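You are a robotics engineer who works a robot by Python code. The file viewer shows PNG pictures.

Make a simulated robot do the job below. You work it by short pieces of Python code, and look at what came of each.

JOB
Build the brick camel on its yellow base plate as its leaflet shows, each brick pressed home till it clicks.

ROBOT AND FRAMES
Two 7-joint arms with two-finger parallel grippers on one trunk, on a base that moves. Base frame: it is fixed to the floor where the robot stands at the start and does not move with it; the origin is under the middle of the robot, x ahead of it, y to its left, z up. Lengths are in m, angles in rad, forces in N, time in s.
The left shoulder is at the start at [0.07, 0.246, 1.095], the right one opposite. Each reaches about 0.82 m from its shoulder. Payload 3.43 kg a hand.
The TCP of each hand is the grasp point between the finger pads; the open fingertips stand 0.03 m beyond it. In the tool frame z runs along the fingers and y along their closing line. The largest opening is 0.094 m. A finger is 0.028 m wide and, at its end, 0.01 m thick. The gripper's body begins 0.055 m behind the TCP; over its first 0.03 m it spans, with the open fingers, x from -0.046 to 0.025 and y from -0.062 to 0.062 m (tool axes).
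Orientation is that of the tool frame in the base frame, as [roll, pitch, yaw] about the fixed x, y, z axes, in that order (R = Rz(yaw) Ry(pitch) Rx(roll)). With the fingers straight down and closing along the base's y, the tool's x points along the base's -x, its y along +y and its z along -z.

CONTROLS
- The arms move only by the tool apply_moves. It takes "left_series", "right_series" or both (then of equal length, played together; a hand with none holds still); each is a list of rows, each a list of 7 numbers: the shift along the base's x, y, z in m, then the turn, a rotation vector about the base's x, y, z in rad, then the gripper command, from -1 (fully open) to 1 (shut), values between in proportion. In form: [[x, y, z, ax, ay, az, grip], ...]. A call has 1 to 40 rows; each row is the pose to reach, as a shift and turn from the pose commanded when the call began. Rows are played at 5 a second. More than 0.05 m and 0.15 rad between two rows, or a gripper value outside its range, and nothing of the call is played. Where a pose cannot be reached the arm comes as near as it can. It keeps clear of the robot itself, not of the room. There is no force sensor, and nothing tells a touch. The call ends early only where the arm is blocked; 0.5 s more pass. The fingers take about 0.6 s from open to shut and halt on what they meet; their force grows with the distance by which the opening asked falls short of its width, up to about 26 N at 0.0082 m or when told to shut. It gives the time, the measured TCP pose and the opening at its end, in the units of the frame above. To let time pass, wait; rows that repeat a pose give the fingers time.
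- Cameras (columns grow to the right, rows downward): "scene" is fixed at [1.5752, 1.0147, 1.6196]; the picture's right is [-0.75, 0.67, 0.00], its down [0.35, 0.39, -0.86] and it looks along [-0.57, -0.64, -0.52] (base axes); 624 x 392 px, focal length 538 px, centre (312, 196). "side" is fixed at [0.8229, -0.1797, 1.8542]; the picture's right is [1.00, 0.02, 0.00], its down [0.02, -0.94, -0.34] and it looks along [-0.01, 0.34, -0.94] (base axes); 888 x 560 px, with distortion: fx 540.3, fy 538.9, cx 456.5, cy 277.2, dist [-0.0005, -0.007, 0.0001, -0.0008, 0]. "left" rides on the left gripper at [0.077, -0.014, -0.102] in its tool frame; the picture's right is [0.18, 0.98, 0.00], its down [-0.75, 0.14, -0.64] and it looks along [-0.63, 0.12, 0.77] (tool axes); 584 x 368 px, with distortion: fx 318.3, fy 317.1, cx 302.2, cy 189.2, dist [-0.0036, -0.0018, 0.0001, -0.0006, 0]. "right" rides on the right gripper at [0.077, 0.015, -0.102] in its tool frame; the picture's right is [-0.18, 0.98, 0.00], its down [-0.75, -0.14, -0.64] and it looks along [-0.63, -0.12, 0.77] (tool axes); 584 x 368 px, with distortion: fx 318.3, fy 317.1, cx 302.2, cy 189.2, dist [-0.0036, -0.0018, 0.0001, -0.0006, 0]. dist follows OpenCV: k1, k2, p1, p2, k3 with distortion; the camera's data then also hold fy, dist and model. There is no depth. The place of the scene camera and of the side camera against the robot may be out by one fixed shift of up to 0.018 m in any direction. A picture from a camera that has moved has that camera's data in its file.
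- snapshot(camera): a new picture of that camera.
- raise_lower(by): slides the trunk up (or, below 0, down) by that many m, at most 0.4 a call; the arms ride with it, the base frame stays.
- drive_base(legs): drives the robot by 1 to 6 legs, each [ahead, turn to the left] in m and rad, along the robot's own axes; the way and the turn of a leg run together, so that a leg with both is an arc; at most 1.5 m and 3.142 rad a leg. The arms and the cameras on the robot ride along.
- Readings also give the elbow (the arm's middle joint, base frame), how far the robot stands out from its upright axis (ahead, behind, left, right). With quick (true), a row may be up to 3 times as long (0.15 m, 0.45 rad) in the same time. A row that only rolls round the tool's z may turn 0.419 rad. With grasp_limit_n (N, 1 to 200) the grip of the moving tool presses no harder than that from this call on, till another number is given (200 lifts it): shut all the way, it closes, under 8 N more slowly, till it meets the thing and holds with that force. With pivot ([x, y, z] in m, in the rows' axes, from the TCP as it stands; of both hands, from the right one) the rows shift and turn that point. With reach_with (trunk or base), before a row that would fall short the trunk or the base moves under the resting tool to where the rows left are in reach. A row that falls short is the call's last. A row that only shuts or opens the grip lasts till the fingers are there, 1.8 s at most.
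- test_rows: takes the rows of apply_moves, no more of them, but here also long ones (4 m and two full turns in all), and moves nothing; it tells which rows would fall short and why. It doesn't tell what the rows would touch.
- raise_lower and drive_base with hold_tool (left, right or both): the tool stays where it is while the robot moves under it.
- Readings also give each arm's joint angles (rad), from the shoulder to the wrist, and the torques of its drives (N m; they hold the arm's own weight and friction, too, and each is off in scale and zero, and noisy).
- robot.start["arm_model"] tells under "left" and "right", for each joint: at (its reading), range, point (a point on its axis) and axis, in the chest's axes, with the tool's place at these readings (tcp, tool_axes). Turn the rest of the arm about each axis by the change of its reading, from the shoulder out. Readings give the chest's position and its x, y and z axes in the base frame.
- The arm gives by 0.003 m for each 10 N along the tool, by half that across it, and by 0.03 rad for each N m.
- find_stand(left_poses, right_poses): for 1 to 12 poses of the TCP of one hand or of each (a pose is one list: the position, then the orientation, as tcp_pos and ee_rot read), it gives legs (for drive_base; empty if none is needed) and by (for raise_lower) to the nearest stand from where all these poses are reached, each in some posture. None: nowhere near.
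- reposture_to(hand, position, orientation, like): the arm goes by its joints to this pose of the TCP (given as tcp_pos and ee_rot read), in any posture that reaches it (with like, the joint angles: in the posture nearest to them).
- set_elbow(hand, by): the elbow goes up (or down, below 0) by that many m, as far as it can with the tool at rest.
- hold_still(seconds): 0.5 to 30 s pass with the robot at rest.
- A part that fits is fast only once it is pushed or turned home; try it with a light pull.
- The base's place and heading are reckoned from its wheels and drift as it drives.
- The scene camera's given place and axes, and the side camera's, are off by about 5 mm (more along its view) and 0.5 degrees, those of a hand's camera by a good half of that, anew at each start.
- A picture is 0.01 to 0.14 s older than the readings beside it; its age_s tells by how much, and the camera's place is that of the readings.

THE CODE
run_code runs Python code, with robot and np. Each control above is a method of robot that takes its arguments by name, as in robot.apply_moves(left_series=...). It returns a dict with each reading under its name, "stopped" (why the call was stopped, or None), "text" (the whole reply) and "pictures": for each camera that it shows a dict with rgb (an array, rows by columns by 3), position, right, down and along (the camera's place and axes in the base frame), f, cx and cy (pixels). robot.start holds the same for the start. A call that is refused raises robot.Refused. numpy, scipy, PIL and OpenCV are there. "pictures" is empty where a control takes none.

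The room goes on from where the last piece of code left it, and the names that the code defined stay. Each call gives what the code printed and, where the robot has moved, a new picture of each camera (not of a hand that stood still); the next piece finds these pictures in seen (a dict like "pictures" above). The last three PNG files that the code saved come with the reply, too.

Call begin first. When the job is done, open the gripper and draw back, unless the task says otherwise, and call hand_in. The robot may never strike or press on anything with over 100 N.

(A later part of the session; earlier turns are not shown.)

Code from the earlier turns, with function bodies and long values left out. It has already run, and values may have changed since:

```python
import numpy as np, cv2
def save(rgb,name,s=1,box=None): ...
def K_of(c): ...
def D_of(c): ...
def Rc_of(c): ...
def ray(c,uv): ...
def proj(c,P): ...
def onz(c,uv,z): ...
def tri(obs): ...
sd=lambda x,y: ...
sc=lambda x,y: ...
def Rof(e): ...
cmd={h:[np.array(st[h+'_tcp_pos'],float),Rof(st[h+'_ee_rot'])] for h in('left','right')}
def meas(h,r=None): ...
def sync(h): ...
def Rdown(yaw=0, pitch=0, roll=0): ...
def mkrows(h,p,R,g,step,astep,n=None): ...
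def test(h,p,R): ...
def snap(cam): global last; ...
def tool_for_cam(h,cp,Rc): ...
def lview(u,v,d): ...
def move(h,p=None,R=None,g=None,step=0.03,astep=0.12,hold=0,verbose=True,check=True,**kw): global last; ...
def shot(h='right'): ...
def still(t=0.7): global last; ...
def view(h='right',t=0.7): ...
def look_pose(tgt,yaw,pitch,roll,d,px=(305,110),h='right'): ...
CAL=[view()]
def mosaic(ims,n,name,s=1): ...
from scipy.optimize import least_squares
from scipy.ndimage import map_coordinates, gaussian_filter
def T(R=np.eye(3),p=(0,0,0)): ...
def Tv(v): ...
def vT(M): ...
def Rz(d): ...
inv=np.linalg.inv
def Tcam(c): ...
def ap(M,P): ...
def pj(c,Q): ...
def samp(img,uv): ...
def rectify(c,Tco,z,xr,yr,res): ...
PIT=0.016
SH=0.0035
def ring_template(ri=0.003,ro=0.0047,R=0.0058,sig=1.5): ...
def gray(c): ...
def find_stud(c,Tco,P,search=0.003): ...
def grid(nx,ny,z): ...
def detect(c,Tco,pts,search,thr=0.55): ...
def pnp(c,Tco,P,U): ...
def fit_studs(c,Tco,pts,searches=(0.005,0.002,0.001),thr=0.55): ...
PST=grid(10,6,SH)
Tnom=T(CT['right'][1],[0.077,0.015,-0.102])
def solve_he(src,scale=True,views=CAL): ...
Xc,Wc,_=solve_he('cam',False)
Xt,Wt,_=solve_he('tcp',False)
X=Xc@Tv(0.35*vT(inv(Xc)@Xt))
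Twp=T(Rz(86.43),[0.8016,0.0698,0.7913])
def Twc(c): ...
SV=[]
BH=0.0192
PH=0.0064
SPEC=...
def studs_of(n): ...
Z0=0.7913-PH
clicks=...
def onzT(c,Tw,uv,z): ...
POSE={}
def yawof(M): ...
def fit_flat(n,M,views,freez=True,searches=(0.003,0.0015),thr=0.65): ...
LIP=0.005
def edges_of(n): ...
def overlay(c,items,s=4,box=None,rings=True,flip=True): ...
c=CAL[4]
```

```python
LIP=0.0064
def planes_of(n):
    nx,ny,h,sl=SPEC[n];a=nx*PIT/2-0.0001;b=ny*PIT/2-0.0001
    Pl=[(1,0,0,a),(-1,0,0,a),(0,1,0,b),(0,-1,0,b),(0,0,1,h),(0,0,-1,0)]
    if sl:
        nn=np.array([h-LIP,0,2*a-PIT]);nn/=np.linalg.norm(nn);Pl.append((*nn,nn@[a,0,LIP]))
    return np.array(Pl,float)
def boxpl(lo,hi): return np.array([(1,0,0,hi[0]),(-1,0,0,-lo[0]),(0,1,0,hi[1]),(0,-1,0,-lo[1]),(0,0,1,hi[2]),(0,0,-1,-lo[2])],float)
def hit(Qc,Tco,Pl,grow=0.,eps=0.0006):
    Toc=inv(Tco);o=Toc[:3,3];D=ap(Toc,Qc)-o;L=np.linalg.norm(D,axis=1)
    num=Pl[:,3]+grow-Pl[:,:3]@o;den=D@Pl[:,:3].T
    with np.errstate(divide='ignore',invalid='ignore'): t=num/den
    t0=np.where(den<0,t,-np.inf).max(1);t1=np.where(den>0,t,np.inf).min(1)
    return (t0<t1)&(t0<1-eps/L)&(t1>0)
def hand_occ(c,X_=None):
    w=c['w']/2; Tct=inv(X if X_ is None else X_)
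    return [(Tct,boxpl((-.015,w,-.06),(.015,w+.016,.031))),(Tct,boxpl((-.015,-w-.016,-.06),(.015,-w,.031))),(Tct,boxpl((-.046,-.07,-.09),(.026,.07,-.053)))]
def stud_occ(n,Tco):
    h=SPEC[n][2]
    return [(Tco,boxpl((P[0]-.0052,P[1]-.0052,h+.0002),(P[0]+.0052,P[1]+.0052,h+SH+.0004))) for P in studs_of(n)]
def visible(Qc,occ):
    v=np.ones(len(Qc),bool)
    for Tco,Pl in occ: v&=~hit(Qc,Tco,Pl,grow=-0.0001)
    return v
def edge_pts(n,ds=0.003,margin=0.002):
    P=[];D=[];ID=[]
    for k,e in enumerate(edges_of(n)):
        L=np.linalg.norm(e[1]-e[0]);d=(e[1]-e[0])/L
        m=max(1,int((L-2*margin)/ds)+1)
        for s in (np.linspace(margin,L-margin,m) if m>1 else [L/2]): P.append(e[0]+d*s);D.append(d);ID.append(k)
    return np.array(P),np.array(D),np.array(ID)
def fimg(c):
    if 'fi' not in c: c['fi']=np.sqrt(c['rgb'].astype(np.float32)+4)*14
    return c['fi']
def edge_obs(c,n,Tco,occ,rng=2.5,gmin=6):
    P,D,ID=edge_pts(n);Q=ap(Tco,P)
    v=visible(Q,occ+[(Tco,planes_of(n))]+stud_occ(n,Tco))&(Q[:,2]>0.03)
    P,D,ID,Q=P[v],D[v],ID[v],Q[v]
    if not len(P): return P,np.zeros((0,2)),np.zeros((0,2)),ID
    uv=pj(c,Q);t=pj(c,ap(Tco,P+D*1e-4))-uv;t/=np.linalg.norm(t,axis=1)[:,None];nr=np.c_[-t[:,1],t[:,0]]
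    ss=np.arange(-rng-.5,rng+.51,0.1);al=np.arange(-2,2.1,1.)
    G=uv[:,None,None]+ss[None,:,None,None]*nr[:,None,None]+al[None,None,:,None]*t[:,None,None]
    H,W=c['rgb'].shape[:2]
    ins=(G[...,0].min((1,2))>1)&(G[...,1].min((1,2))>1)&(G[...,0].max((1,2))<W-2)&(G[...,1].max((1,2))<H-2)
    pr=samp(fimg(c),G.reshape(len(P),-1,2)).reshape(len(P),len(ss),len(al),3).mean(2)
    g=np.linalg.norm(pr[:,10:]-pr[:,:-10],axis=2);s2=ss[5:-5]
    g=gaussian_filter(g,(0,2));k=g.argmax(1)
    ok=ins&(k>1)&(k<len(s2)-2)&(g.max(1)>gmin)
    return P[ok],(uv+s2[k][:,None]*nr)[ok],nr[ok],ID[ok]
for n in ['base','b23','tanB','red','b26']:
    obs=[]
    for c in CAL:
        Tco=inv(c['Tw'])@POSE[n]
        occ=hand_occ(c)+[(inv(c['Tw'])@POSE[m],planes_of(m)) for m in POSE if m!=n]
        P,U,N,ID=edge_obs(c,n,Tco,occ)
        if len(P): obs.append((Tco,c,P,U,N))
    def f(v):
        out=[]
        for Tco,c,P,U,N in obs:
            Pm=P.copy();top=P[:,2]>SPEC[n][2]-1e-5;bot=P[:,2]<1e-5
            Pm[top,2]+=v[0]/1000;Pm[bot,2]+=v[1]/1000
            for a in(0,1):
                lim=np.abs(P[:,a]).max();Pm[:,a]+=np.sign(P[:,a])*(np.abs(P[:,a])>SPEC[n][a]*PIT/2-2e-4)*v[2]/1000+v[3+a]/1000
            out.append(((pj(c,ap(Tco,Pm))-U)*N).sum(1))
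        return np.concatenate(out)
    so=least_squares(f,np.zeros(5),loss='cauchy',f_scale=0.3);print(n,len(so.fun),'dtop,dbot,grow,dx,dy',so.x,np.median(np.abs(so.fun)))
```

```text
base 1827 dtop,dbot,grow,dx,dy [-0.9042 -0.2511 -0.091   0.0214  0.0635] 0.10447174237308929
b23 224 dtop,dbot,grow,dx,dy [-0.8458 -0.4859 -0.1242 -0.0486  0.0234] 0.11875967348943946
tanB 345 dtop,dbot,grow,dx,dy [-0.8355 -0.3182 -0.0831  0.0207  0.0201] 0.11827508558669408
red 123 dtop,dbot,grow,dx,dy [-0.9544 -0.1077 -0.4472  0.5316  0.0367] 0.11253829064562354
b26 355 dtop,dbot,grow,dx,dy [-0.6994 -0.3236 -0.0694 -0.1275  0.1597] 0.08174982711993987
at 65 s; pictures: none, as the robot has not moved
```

```python
SH=0.0043
for n in POSE: POSE[n][2,3]=0.7841
Z0=0.7841; Twp=POSE['base']@T(p=(0,0,PH)); PST=grid(10,6,SH)
RV=[]
for tgt,a in [((0.60,-0.165,0.79),(0,-15,0,0.22)),((0.62,-0.19,0.79),(-60,10,0,0.21)),((0.82,-0.18,0.79),(-50,10,0,0.21)),((0.82,-0.17,0.79),(20,-15,0,0.21))]:
    p,R=look_pose(tgt,*a,px=(305,100)); print(p)
    move('right',p,R); c=view();c['Tw']=Twc(c);RV.append(c)
mosaic([c['rgb'] for c in RV],2,'a.png',1.6)
```

```text
[ 0.6148 -0.165   0.8894]
right t 67.6 pos [ 0.6143 -0.1653  0.8912] err mm [-0.5 -0.3  1.8] rot err deg [ 0.31 -0.28 -0.12] w 0.0942
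[ 0.6079 -0.1704  0.878 ]
right t 70.7 pos [ 0.6073 -0.1687  0.878 ] err mm [-0.6  1.7 -0. ] rot err deg [-0.08 -0.02 -0.2 ] w 0.0942
[ 0.8047 -0.1628  0.878 ]
right t 73.3 pos [ 0.8044 -0.1605  0.8783] err mm [-0.3  2.3  0.3] rot err deg [-0.04 -0.08 -0.22] w 0.0942
[ 0.8356 -0.165   0.8795]
right t 76.7 pos [ 0.8349 -0.1636  0.8816] err mm [-0.7  1.4  2.1] rot err deg [-0.02 -0.05 -0.02] w 0.0942
at 77 s; pictures: scene, right, side, a.png
```

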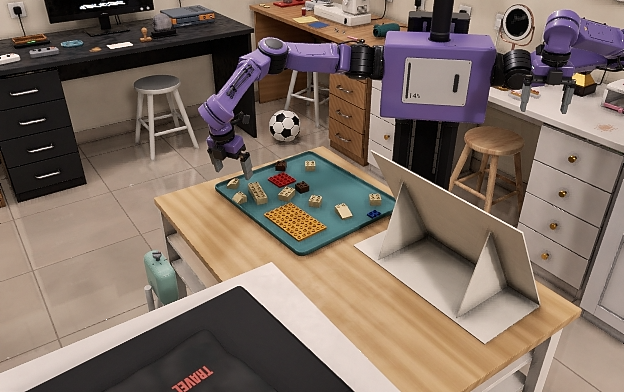

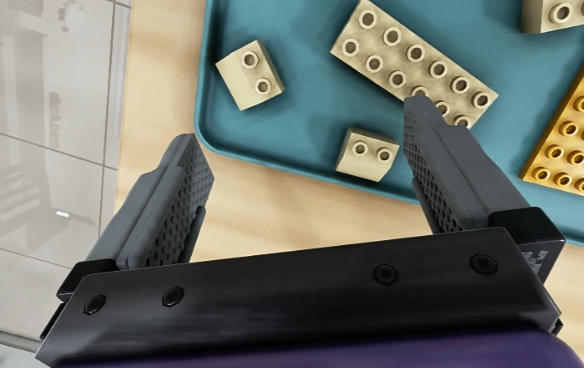

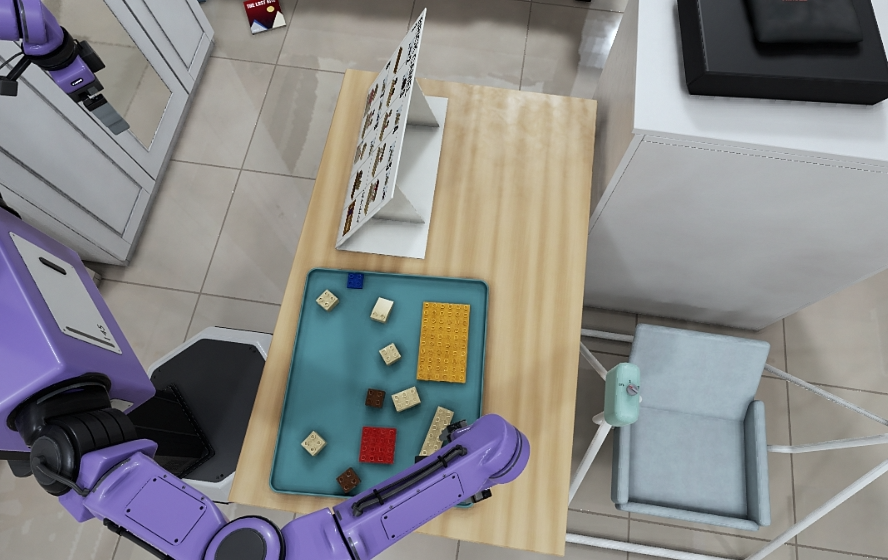

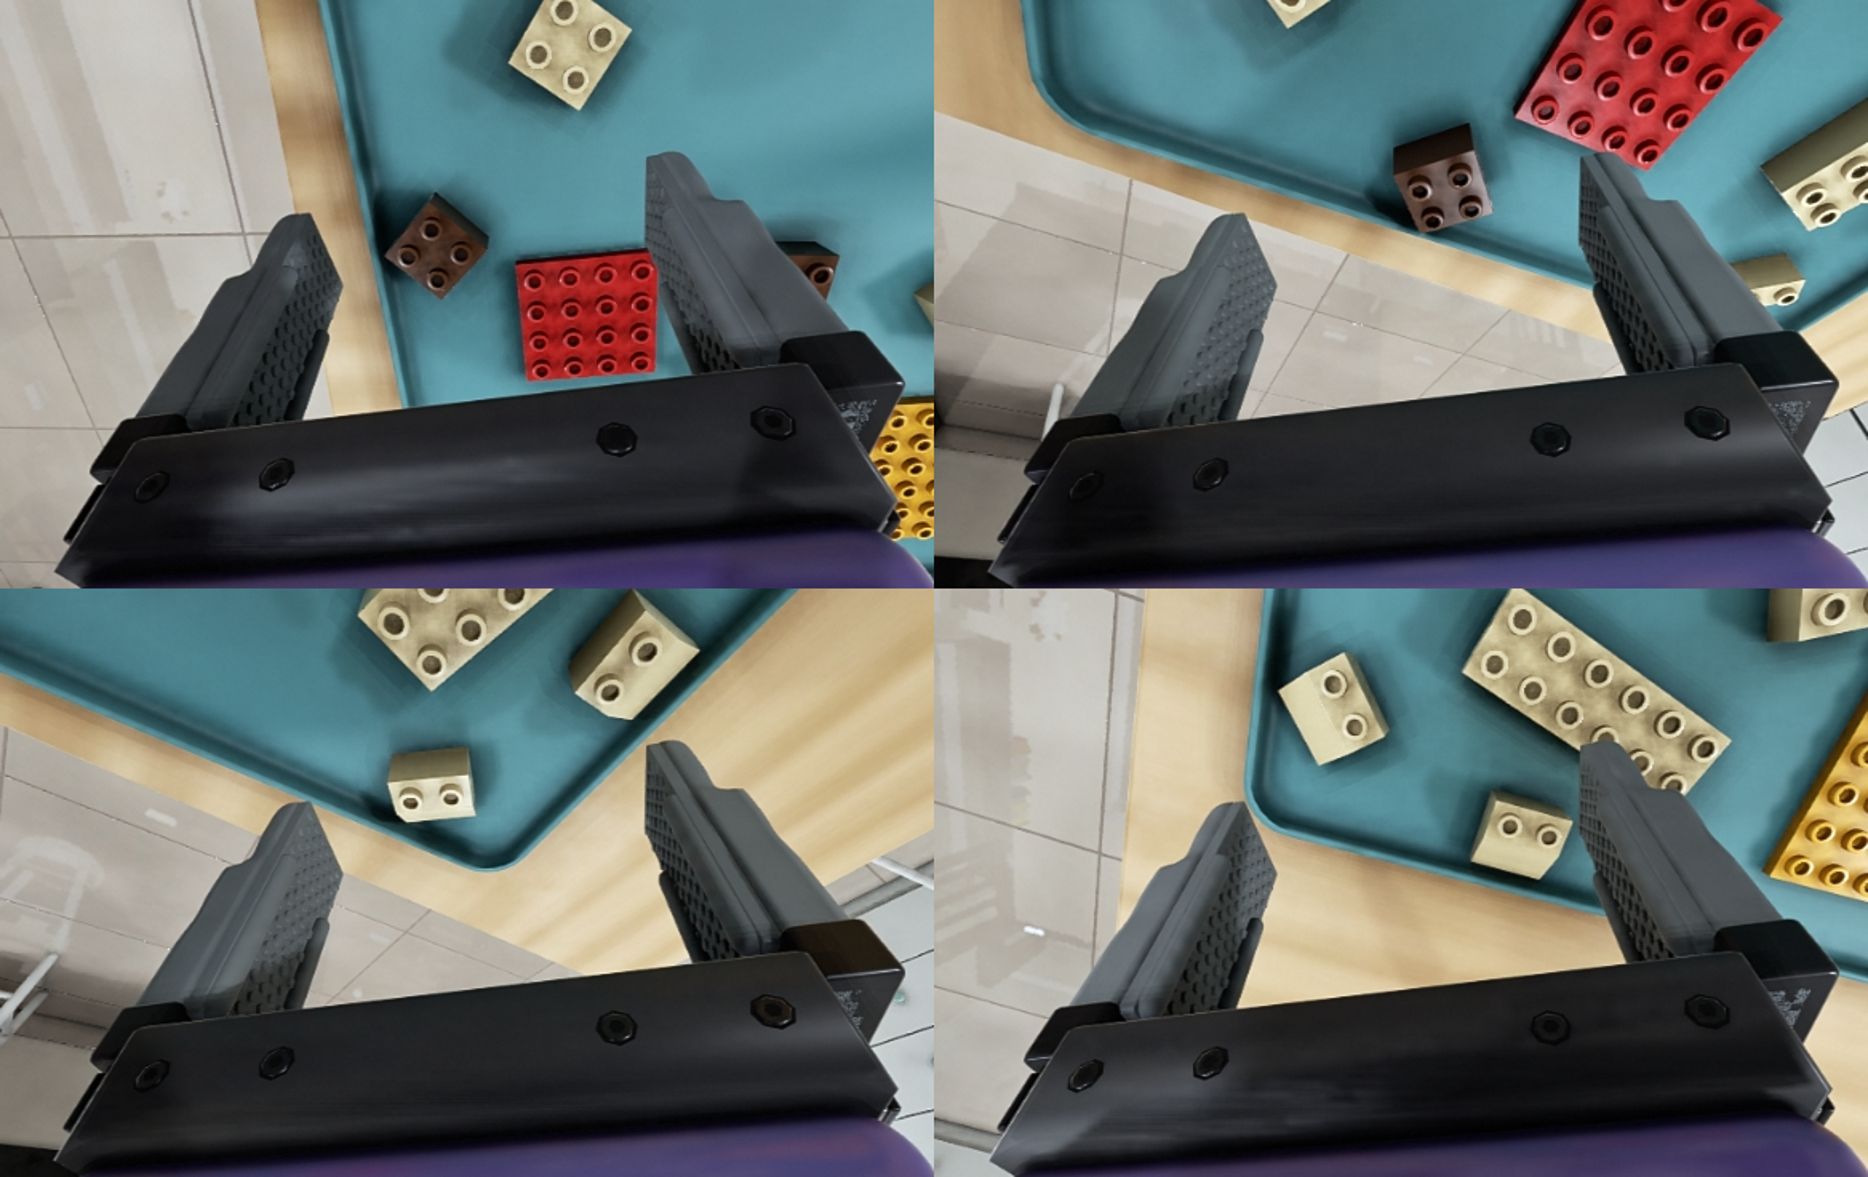

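```python
c=RV[0]
P=np.array([onzT(c,c['Tw'],(x/1.6-.19,y/1.6-.19),Z0+BH+SH) for x,y in [(563,11),(602,36),(575,79),(538,54)]])
e=P[1]-P[0]+P[2]-P[3];POSE['tanC']=T(Rz(np.degrees(np.arctan2(e[1],e[0]))),[*P.mean(0)[:2],Z0])
for n in ['tanC','brownB','slopeB','slopeA']:
    M,a,b,e=fit_flat(n,POSE[n],RV+SV,freez=False);POSE[n]=M;print(n,M[:3,3],yawof(M),a,b,e)
def rays(c,uv):
    p=cv2.undistortPoints(uv.reshape(-1,1,2).astype(float),K_of(c),D_of(c))[:,0]
    return np.c_[p,np.ones(len(p))]@c['Tw'][:3,:3].T
OO=[];DD=[]
for c in CAL+SV+RV:
    im=c['rgb'].astype(int)
    teal=((im[...,2]-im[...,0])>18)&((im[...,1]-im[...,0])>18)
    wood=((im[...,0]-im[...,2])>30)&(im[...,2]>90)&((im[...,0]-im[...,1])>12)
    k=np.ones((3,3),np.uint8)
    b=(cv2.dilate(teal.astype(np.uint8),k)>0)&(cv2.dilate(wood.astype(np.uint8),k)>0)
    v,u=np.nonzero(b);uv=np.c_[u,v][::3]
    d=rays(c,uv);OO.append(np.tile(c['Tw'][:3,3],(len(d),1)));DD.append(d)
OO=np.concatenate(OO);DD=np.concatenate(DD)
def sdf(v,Pxy):
    q=(Pxy-v[:2])@Rz(v[2])[:2,:2];q=np.abs(q)-v[3:5]+v[5]
    return np.linalg.norm(np.maximum(q,0),axis=1)+np.minimum(q.max(1),0)-v[5]
def f(v):
    P=OO+DD*((v[6]-OO[:,2])/DD[:,2])[:,None];return sdf(v,P[:,:2])*1000
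v=np.array([0.70,-0.005,-4,0.19,0.22,0.02,0.795])
for fs in(8,2,0.7): v=least_squares(f,v,loss='cauchy',f_scale=fs,x_scale=[.001,.001,.3,.001,.001,.001,.001]).x
TRAY=v;print(v,np.median(np.abs(f(v))),len(OO))
def topmap(extra=[],name='a.png',s=2600,x0=0.48,y1=0.26):
    im=np.full((int(0.53*s),int(0.45*s),3),255,np.uint8)
    tf=lambda P:np.round(np.c_[(P[:,0]-x0)*s,(y1-P[:,1])*s]).astype(np.int32)
    Y,X_=np.mgrid[0:im.shape[0],0:im.shape[1]];d=sdf(TRAY,np.c_[X_.ravel()/s+x0,y1-Y.ravel()/s]).reshape(Y.shape)
    im[(d<0)&(d>-0.004)]=(0,150,150)
    for n,M in POSE.items():
        for e in edges_of(n): cv2.polylines(im,[tf(ap(M,e))],False,(0,0,0),1)
        cv2.putText(im,n,tuple(map(int,tf(M[None,:3,3])[0]-[25,0])),0,0.5,(0,0,200),1)
    for Pq in extra: cv2.polylines(im,[tf(Pq)],True,(255,0,0),2)
    save(im,name)
def fingers_xy(p,yaw,w,th=0.011):
    M=T(Rdown(yaw),p)
    return [ap(M,[(-.014,s*w/2,0),(.014,s*w/2,0),(.014,s*(w/2+th),0),(-.014,s*(w/2+th),0)]) for s in(1,-1)]
ex=[]
for n,dy,w in [('brownA',0,.046),('brownB',0,.040),('tanA',0,.046),('tanB',0,.046),('tanC',0,.046),('b26',0,.046),('b23',0,.046),('red',0,.076),('blue',0,.046),('slopeA',0,.046),('slopeB',0,.040),('slope3',0,.046)]:
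    ex+=fingers_xy(POSE[n][:3,3],yawof(POSE[n])+dy,w)
topmap(ex)
```

```text
tanC [ 0.5628 -0.1279  0.7841] 48.7568946597296 1 3 0.01844923195864112
brownB [ 0.6318 -0.1922  0.7841] 39.407956404946496 3 12 0.2732508092959165
slopeB [ 0.8109 -0.2056  0.7841] -54.79948138594616 6 10 0.13590582778614646
slopeA [ 0.8472 -0.1229  0.7841] -4.667991077015615 4 8 0.2389987388045256
[ 0.6895 -0.0068 -4.1699  0.1894  0.2195  0.0202  0.796 ] 0.7970694752274798 3600
at 77 s; pictures: a.png
```

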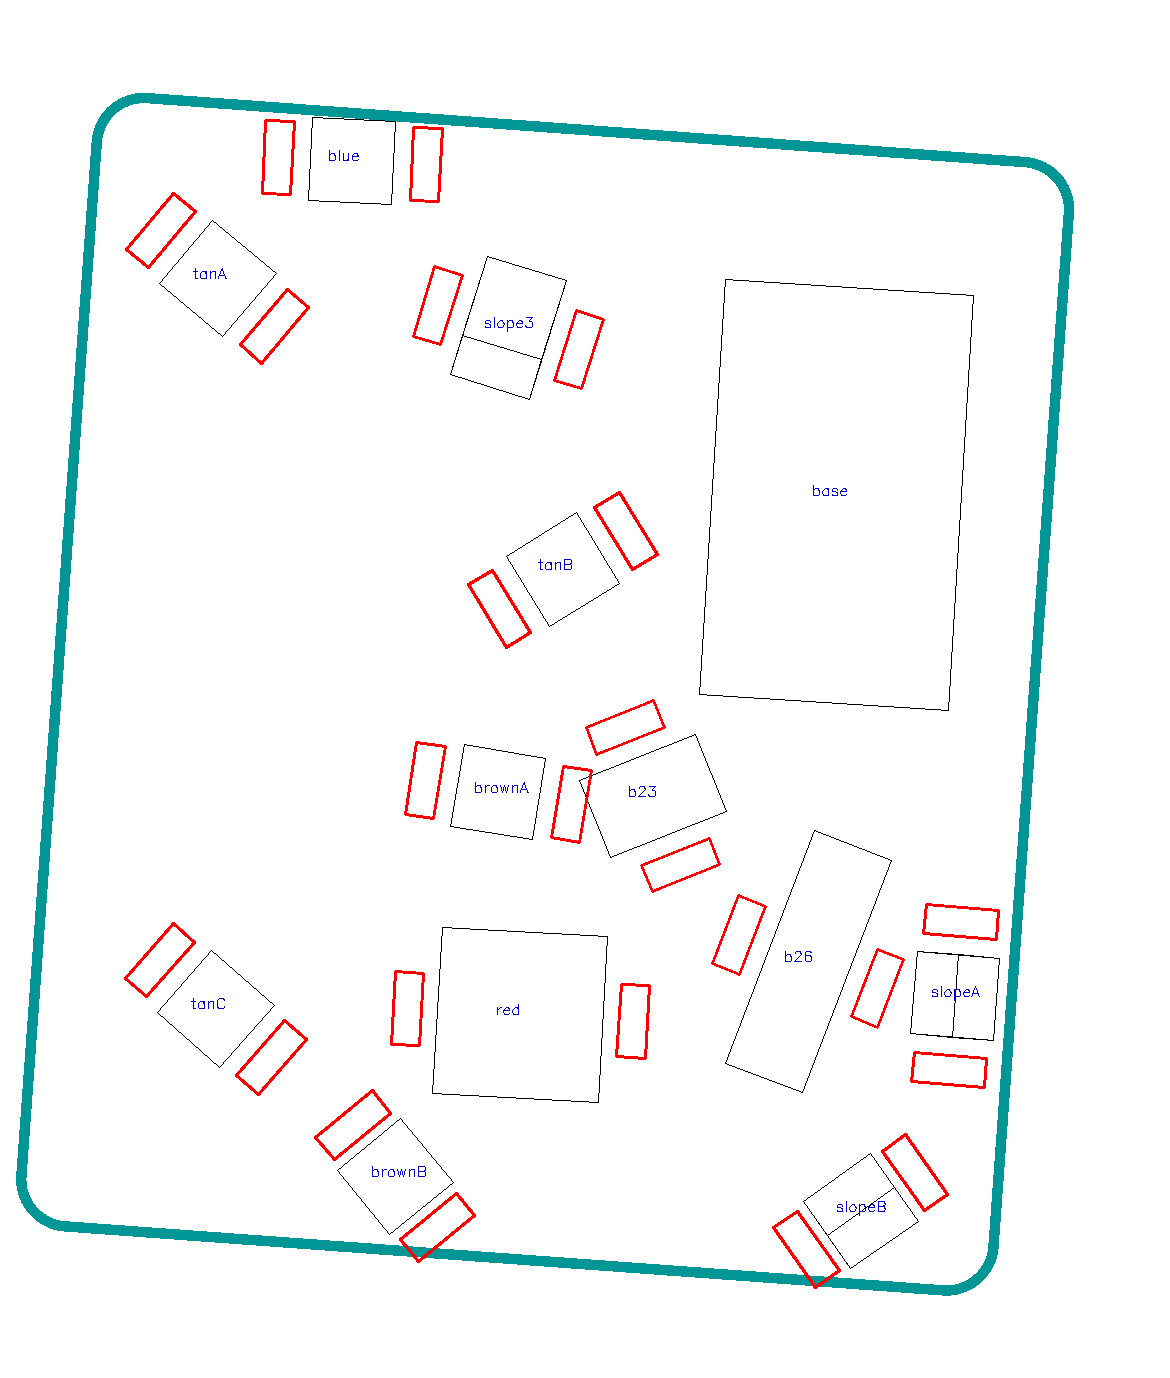

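```python
def gw(w): return float(np.clip(1-2*w/0.0942,-1,1))
RING=np.array([[0,0,0]]+[[0.0058*np.cos(a),0.0058*np.sin(a),0] for a in np.linspace(0,2*np.pi,8,endpoint=False)])
def collect(c,parts,Tco,occ,srch,erng,thr=0.62,edges=True):
    SP=[];SU=[];EP=[];EU=[];EN=[]
    for k,(n,M) in enumerate(parts):
        oc=occ+[(Tco@M2,planes_of(n2)) for j,(n2,M2) in enumerate(parts) if j!=k]
        st_=studs_of(n);Q=ap(Tco@M,(st_[:,None]+RING[None]).reshape(-1,3))
        v=visible(Q,oc).reshape(len(st_),-1).all(1)
        I,U,S=detect(c,Tco@M,st_[v],srch,thr)
        if len(I): SP.append(ap(M,st_[v][I]));SU.append(U)
        if edges:
            so=[o for j,(n2,M2) in enumerate(parts) if j!=k for o in stud_occ(n2,Tco@M2)] if n!='base' else []
            P,U,N,ID=edge_obs(c,n,Tco@M,oc+so,erng)
            if len(P):
                kp=P[:,2]>1e-5 if not USE_BOTTOM else np.ones(len(P),bool)
                P=P.copy();P[P[:,2]<1e-5,2]+=0.0003
                EP.append(ap(M,P[kp]));EU.append(U[kp]);EN.append(N[kp])
    cat=lambda L,k:np.concatenate(L) if L else np.zeros((0,k))
    return cat(SP,3),cat(SU,2),cat(EP,3),cat(EU,2),cat(EN,2)
USE_BOTTOM=True
def fit_model(c,parts,Tco,occ,sched=((0.004,0),(0.0015,2.0),(0.001,1.3)),prior=None,ew=0.25,thr=0.62,extra_occ=[]):
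    T0=Tco.copy();prior=np.array([10,10,10,10,10,10.]) if prior is None else np.array(prior,float)  # mm, deg
    sc_=np.r_[[1e-3]*3,[np.pi/180]*3];x=np.zeros(6)
    for srch,erng in sched:
        SP,SU,EP,EU,EN=collect(c,parts,T0@Tv(x*sc_),occ,srch,erng,thr,edges=erng>0)
        def f(x):
            M=T0@Tv(x*sc_)
            r1=(pj(c,ap(M,SP))-SU).ravel()/0.1
            r2=((pj(c,ap(M,EP))-EU)*EN).sum(1)/0.1*ew
            return np.r_[r1,r2,x/prior]
        def loss(z):
            rho=np.empty((3,len(z)));k=np.r_[np.full(2*len(SP),4.0),np.full(len(EP),(3*ew)**2),np.full(6,1e6)]
            t=1+z/k;rho[0]=k*np.log(t);rho[1]=1/t;rho[2]=-1/(k*t*t);return rho
        x=least_squares(f,x,loss='soft_l1').x
        so=least_squares(f,x,loss=loss);x=so.x
    r=f(x)
    info=dict(ns=len(SP),ne=len(EP),rs=float(np.median(np.abs(r[:2*len(SP)]))*0.1) if len(SP) else 0,re=float(np.median(np.abs(r[2*len(SP):-6]))*0.1/ew) if len(EP) else 0)
    return T0@Tv(x*sc_),info
def fmt(M):
    v=vT(M);return 'xyz mm %s rot deg %s'%(np.round(v[:3]*1000,2),np.round(np.degrees(v[3:]),2))
def fi(i): return 'studs %d (%.2f) edges %d (%.2f)'%(i['ns'],i['rs'],i['ne'],i['re'])
BUILT=[('base',T(p=(0,0,-PH)))]
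def loose_occ(c,skip): return [(inv(c['Tw'])@POSE[m],planes_of(m)) for m in POSE if m not in skip]
def Tcmd(h='right'): return T(cmd[h][1],cmd[h][0])
def goT(M,**kw): return move('right',M[:3,3],M[:3,:3],**kw)
def look(t=0.6):
    c=view(t=t);c['Tw']=Twc(c);return c
def see_loose(c,n):
    Tco,i=fit_model(c,[(n,np.eye(4))],inv(c['Tw'])@POSE[n],hand_occ(c)+loose_occ(c,[n]),prior=[3,3,1.0,0.2,0.2,3])
    return Tco,i
def grasp_T(dyaw,tip,dx=0):
    # tool pose in the part's frame: fingertips 'tip' above its bottom, dx along the tool's forward direction
    return T(Rdown(dyaw),Rz(dyaw)@np.array([dx,0,0])+[0,0,tip+0.03])
n='brownA';G=grasp_T(-90,0.007)
tgt=POSE[n]@G
move('right',cmd['right'][0]+[0,0,0.03])
goT(T(p=(0,0,0.07))@tgt,g=gw(0.048))
goT(T(p=(0,0,0.028))@tgt)
c=look();Tco,i=see_loose(c,n);print(fi(i),fmt(inv(POSE[n])@c['Tw']@Tco))
print('tool in part',fmt(inv(X@Tco)@inv(G)))
save(overlay(c,[(n,Tco,(255,0,255))],4,(140,0,470,260)),'a.png')
```

```text
right t 78.1 pos [ 0.8341 -0.1625  0.911 ] err mm [-1.5  2.5  1.5] rot err deg [-0.03 -0.18 -0.  ] w 0.0942
right t 80.0 pos [ 0.67   -0.0431  0.8931] err mm [-1.4  1.5  2. ] rot err deg [ 0.09 -0.01 -0.12] w 0.0478
right t 80.9 pos [ 0.6694 -0.0445  0.8504] err mm [-2.   0.1  1.3] rot err deg [-0.02  0.12 -0.  ] w 0.0478
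studs 0 (0.00) edges 2 (0.02) xyz mm [-0.   -1.14  0.08] rot deg [0.   0.   0.38]
tool in part xyz mm [ 0.06  1.79 28.57] rot deg [ 0.03 -0.03 -0.34]
at 82 s; pictures: scene, right, side, a.png
```

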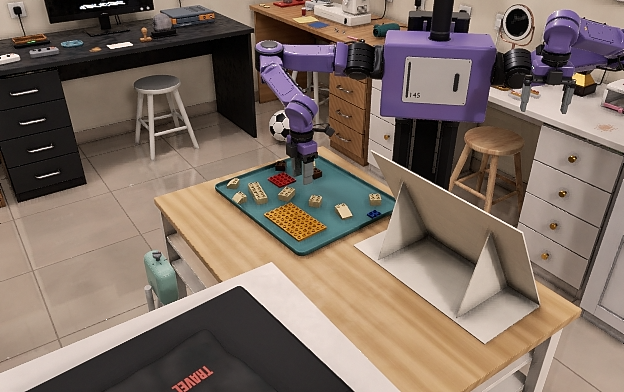

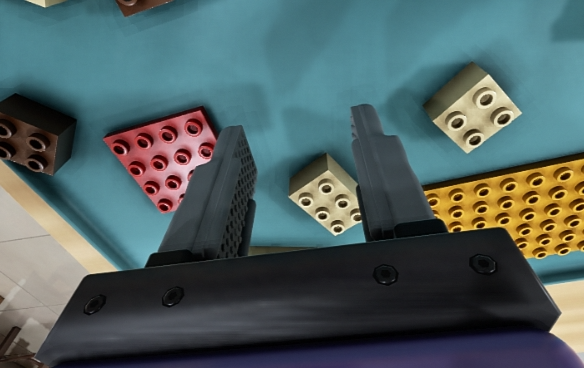

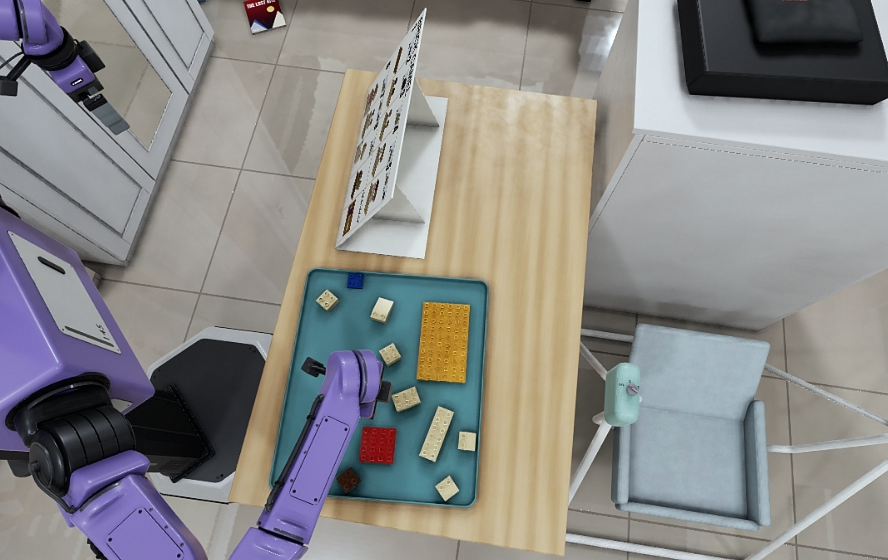

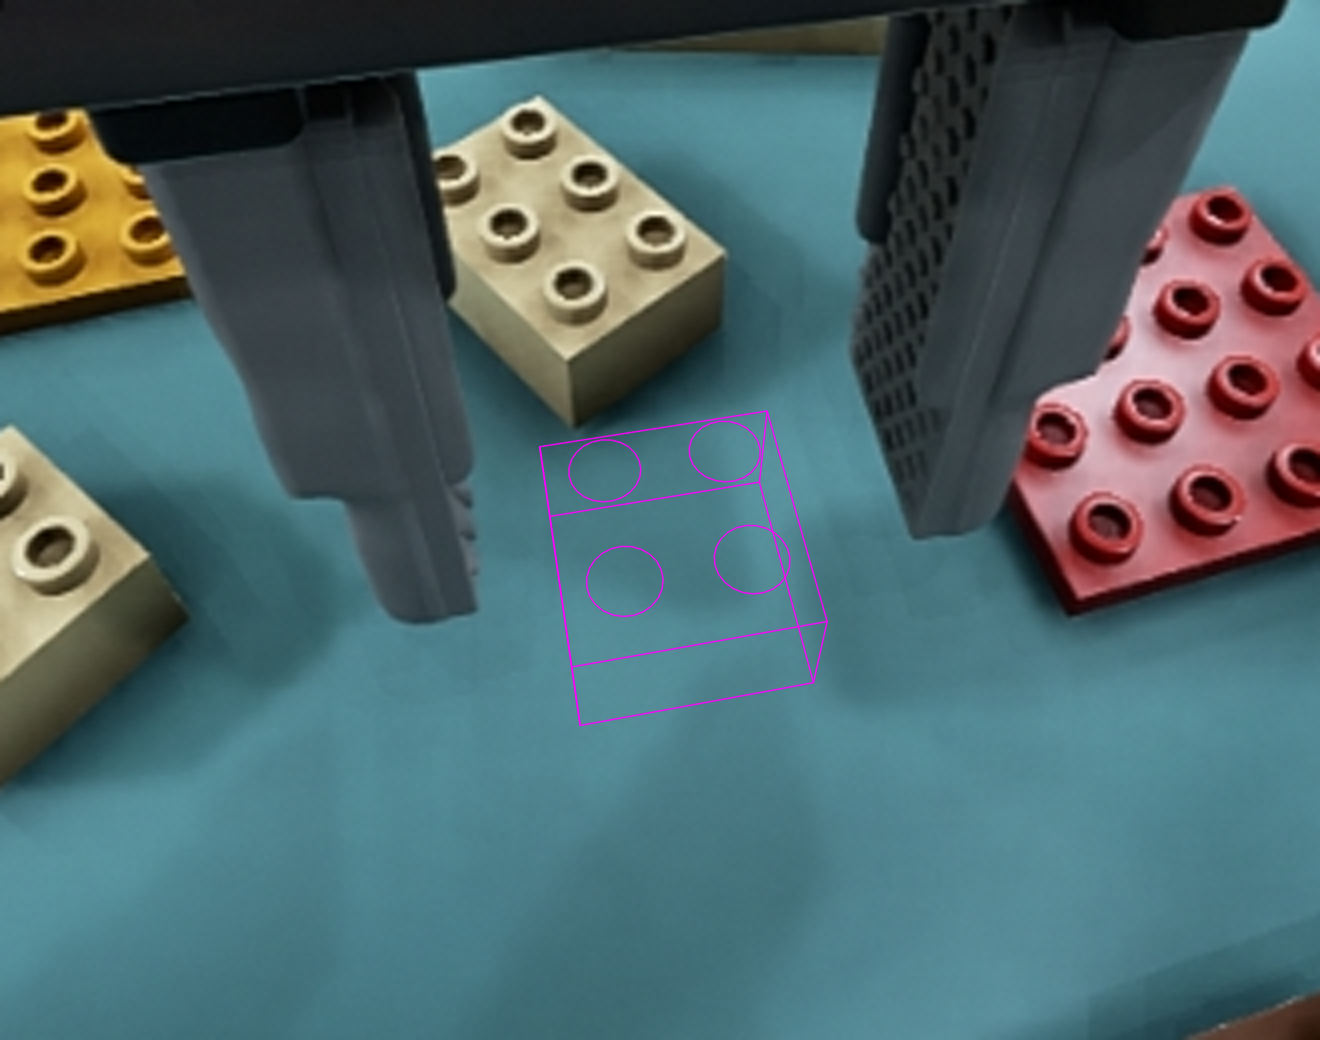

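```python
move('right',cmd['right'][0]+[0,0,0.06])
p,R=look_pose((0.63,-0.08,0.80),10,-15,0,0.28,px=(305,100))
move('right',p,R,g=-1)
c=look()
save(overlay(c,[(n,inv(c['Tw'])@M,(255,0,255)) for n,M in POSE.items()],3),'a.png')
s=snap('scene');save(s['rgb'],'b.png',5,(200,140,420,270))
```

```text
right t 82.5 pos [ 0.6705 -0.0461  0.9106] err mm [-0.9 -1.5  1.5] rot err deg [ 0.22  0.08 -0.  ] w 0.0478
right t 83.7 pos [ 0.6343 -0.0752  0.96  ] err mm [-0.5 -0.2  1.5] rot err deg [ 0.32 -0.34  0.17] w 0.0938
at 84 s; pictures: scene, right, side, a.png, b.png
```

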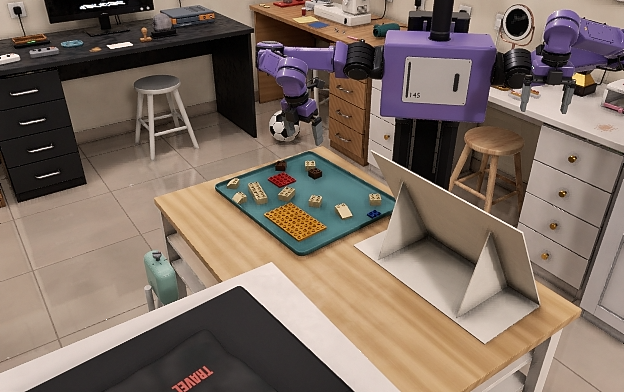

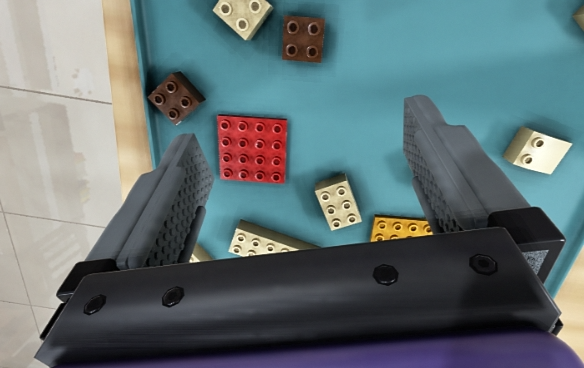

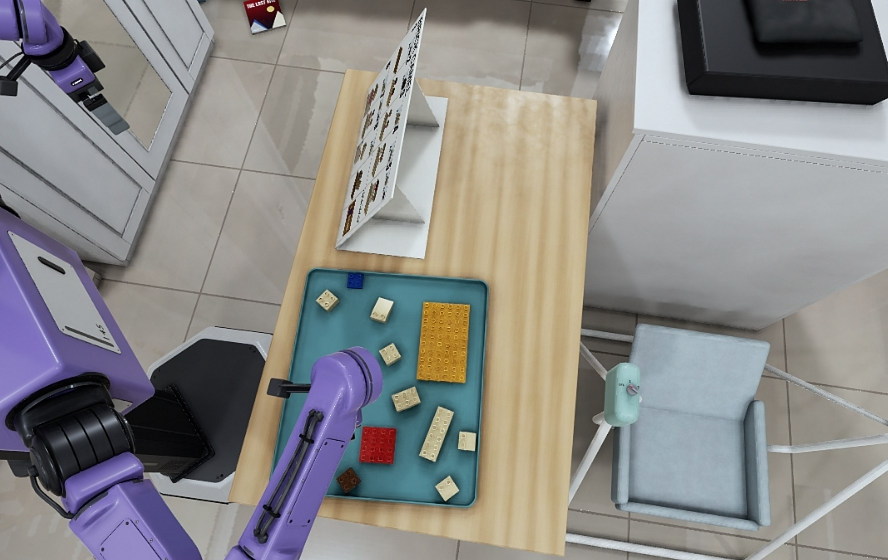

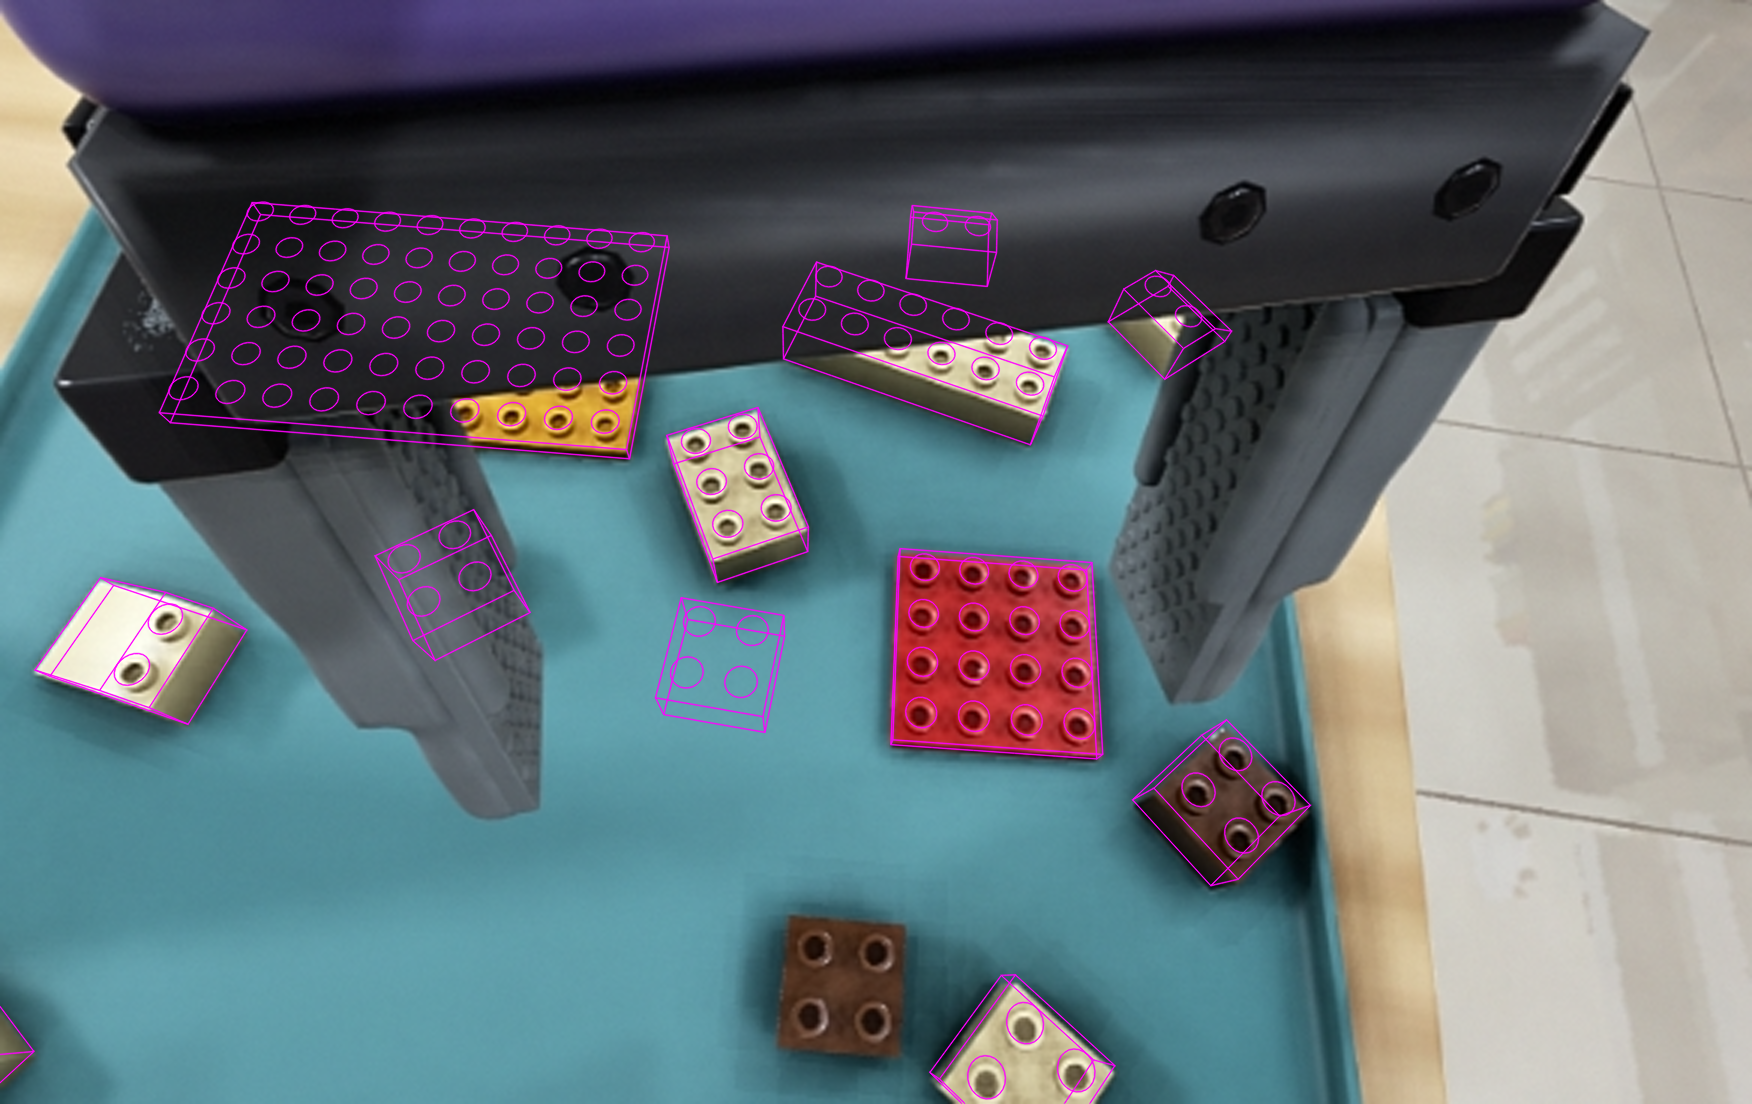

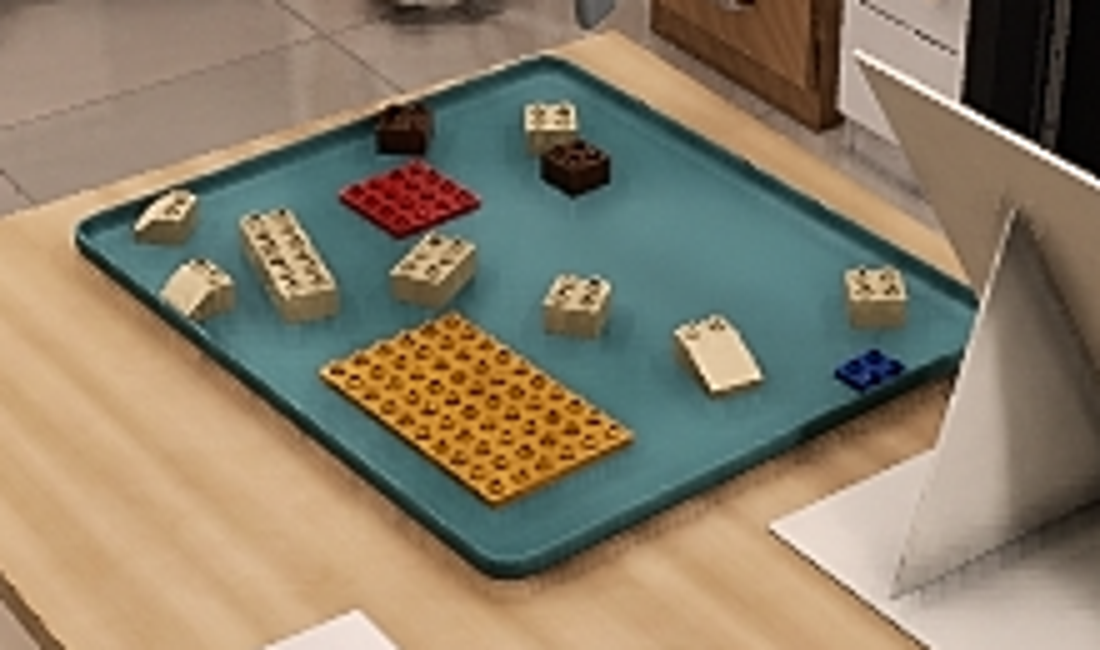

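```python
def relocate(n,c,pts):
    P=np.array([onzT(c,c['Tw'],uv,Z0+SPEC[n][2]+SH) for uv in pts])
    e=P[1]-P[0]+P[2]-P[3];M=T(Rz(np.degrees(np.arctan2(e[1],e[0]))),[*P.mean(0)[:2],Z0])
    M,a,b,e=fit_flat(n,M,[c],freez=False);POSE[n]=M;print(n,M[:3,3],yawof(M),b,e)
relocate('brownA',c,[(583.33-x/3,367.33-y/3) for x,y in [(877,951),(815,946),(810,1016),(872,1021)]])
n='brownA'
topmap(fingers_xy(POSE[n][:3,3],yawof(POSE[n]),0.048)+fingers_xy(POSE[n][:3,3],yawof(POSE[n])-90,0.048))
```

```text
brownA [ 0.5828 -0.0811  0.7841] 86.09744111402614 4 0.0304062899975861
at 84 s; pictures: a.png
```

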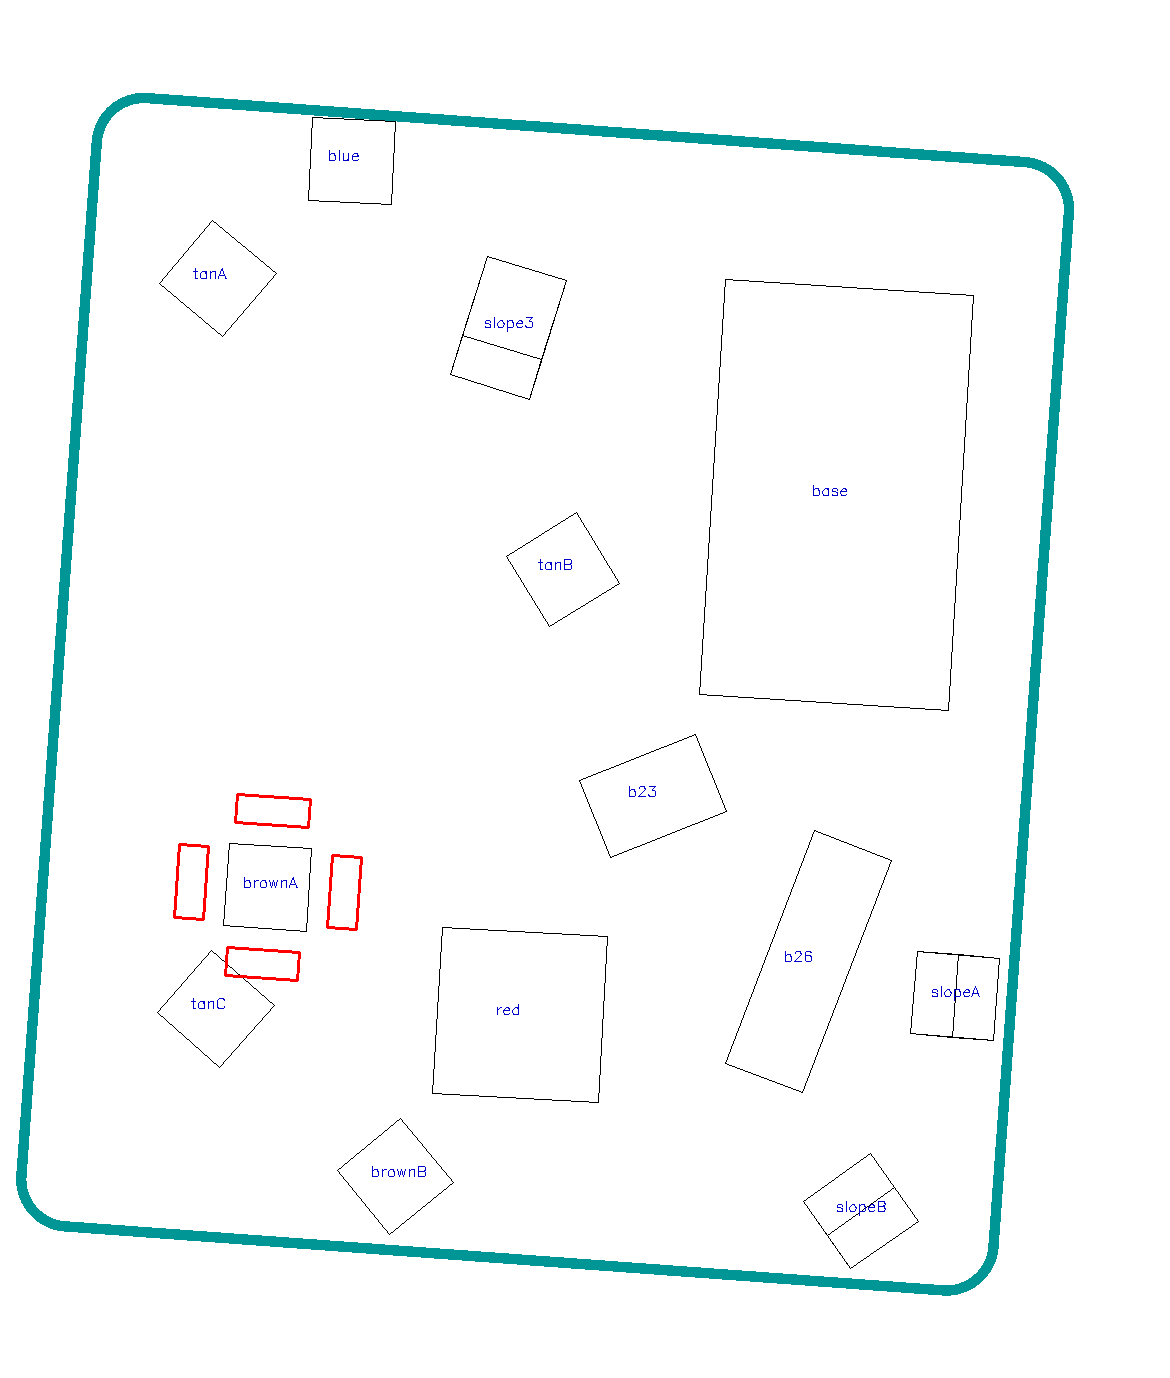

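```python
def hover_pick(n,G,w,dz=0.028):
    tgt=POSE[n]@G
    if cmd['right'][0][2]<0.90: move('right',np.r_[cmd['right'][0][:2],0.90])
    goT(T(p=(0,0,max(0.08,min(0.14,cmd['right'][0][2]-tgt[2,3]))))@tgt,g=gw(w),astep=0.14)
    goT(T(p=(0,0,dz))@tgt)
    return check_pick(n,G)
def check_pick(n,G):
    c=look();Tco,i=see_loose(c,n);print(fi(i),'part moved',fmt(inv(POSE[n])@c['Tw']@Tco))
    E=inv(X@Tco)@inv(G)
    print('tool vs grasp',fmt(E))
    save(overlay(c,[(n,Tco,(255,0,255))],4,(140,0,470,260)),'a.png')
    return c,Tco,i
n='brownA';G=grasp_T(0,0.007)
c,Tco,i=hover_pick(n,G,0.048)
```

```text
right t 87.0 pos [ 0.5816 -0.0804  0.9587] err mm [-1.2  0.7  0.2] rot err deg [-0.18 -0.08 -0.29] w 0.0478
right t 88.4 pos [ 0.5797 -0.0791  0.8503] err mm [-3.1  2.   1.2] rot err deg [-0.23  0.05 -0.23] w 0.0478
studs 4 (0.05) edges 66 (0.36) part moved xyz mm [-0.52 -2.08 -0.77] rot deg [ 0.08 -0.1  -0.08]
tool vs grasp xyz mm [ 0.56  3.93 28.47] rot deg [-0.19  0.28 -0.09]
at 89 s; pictures: scene, right, side, a.png
```

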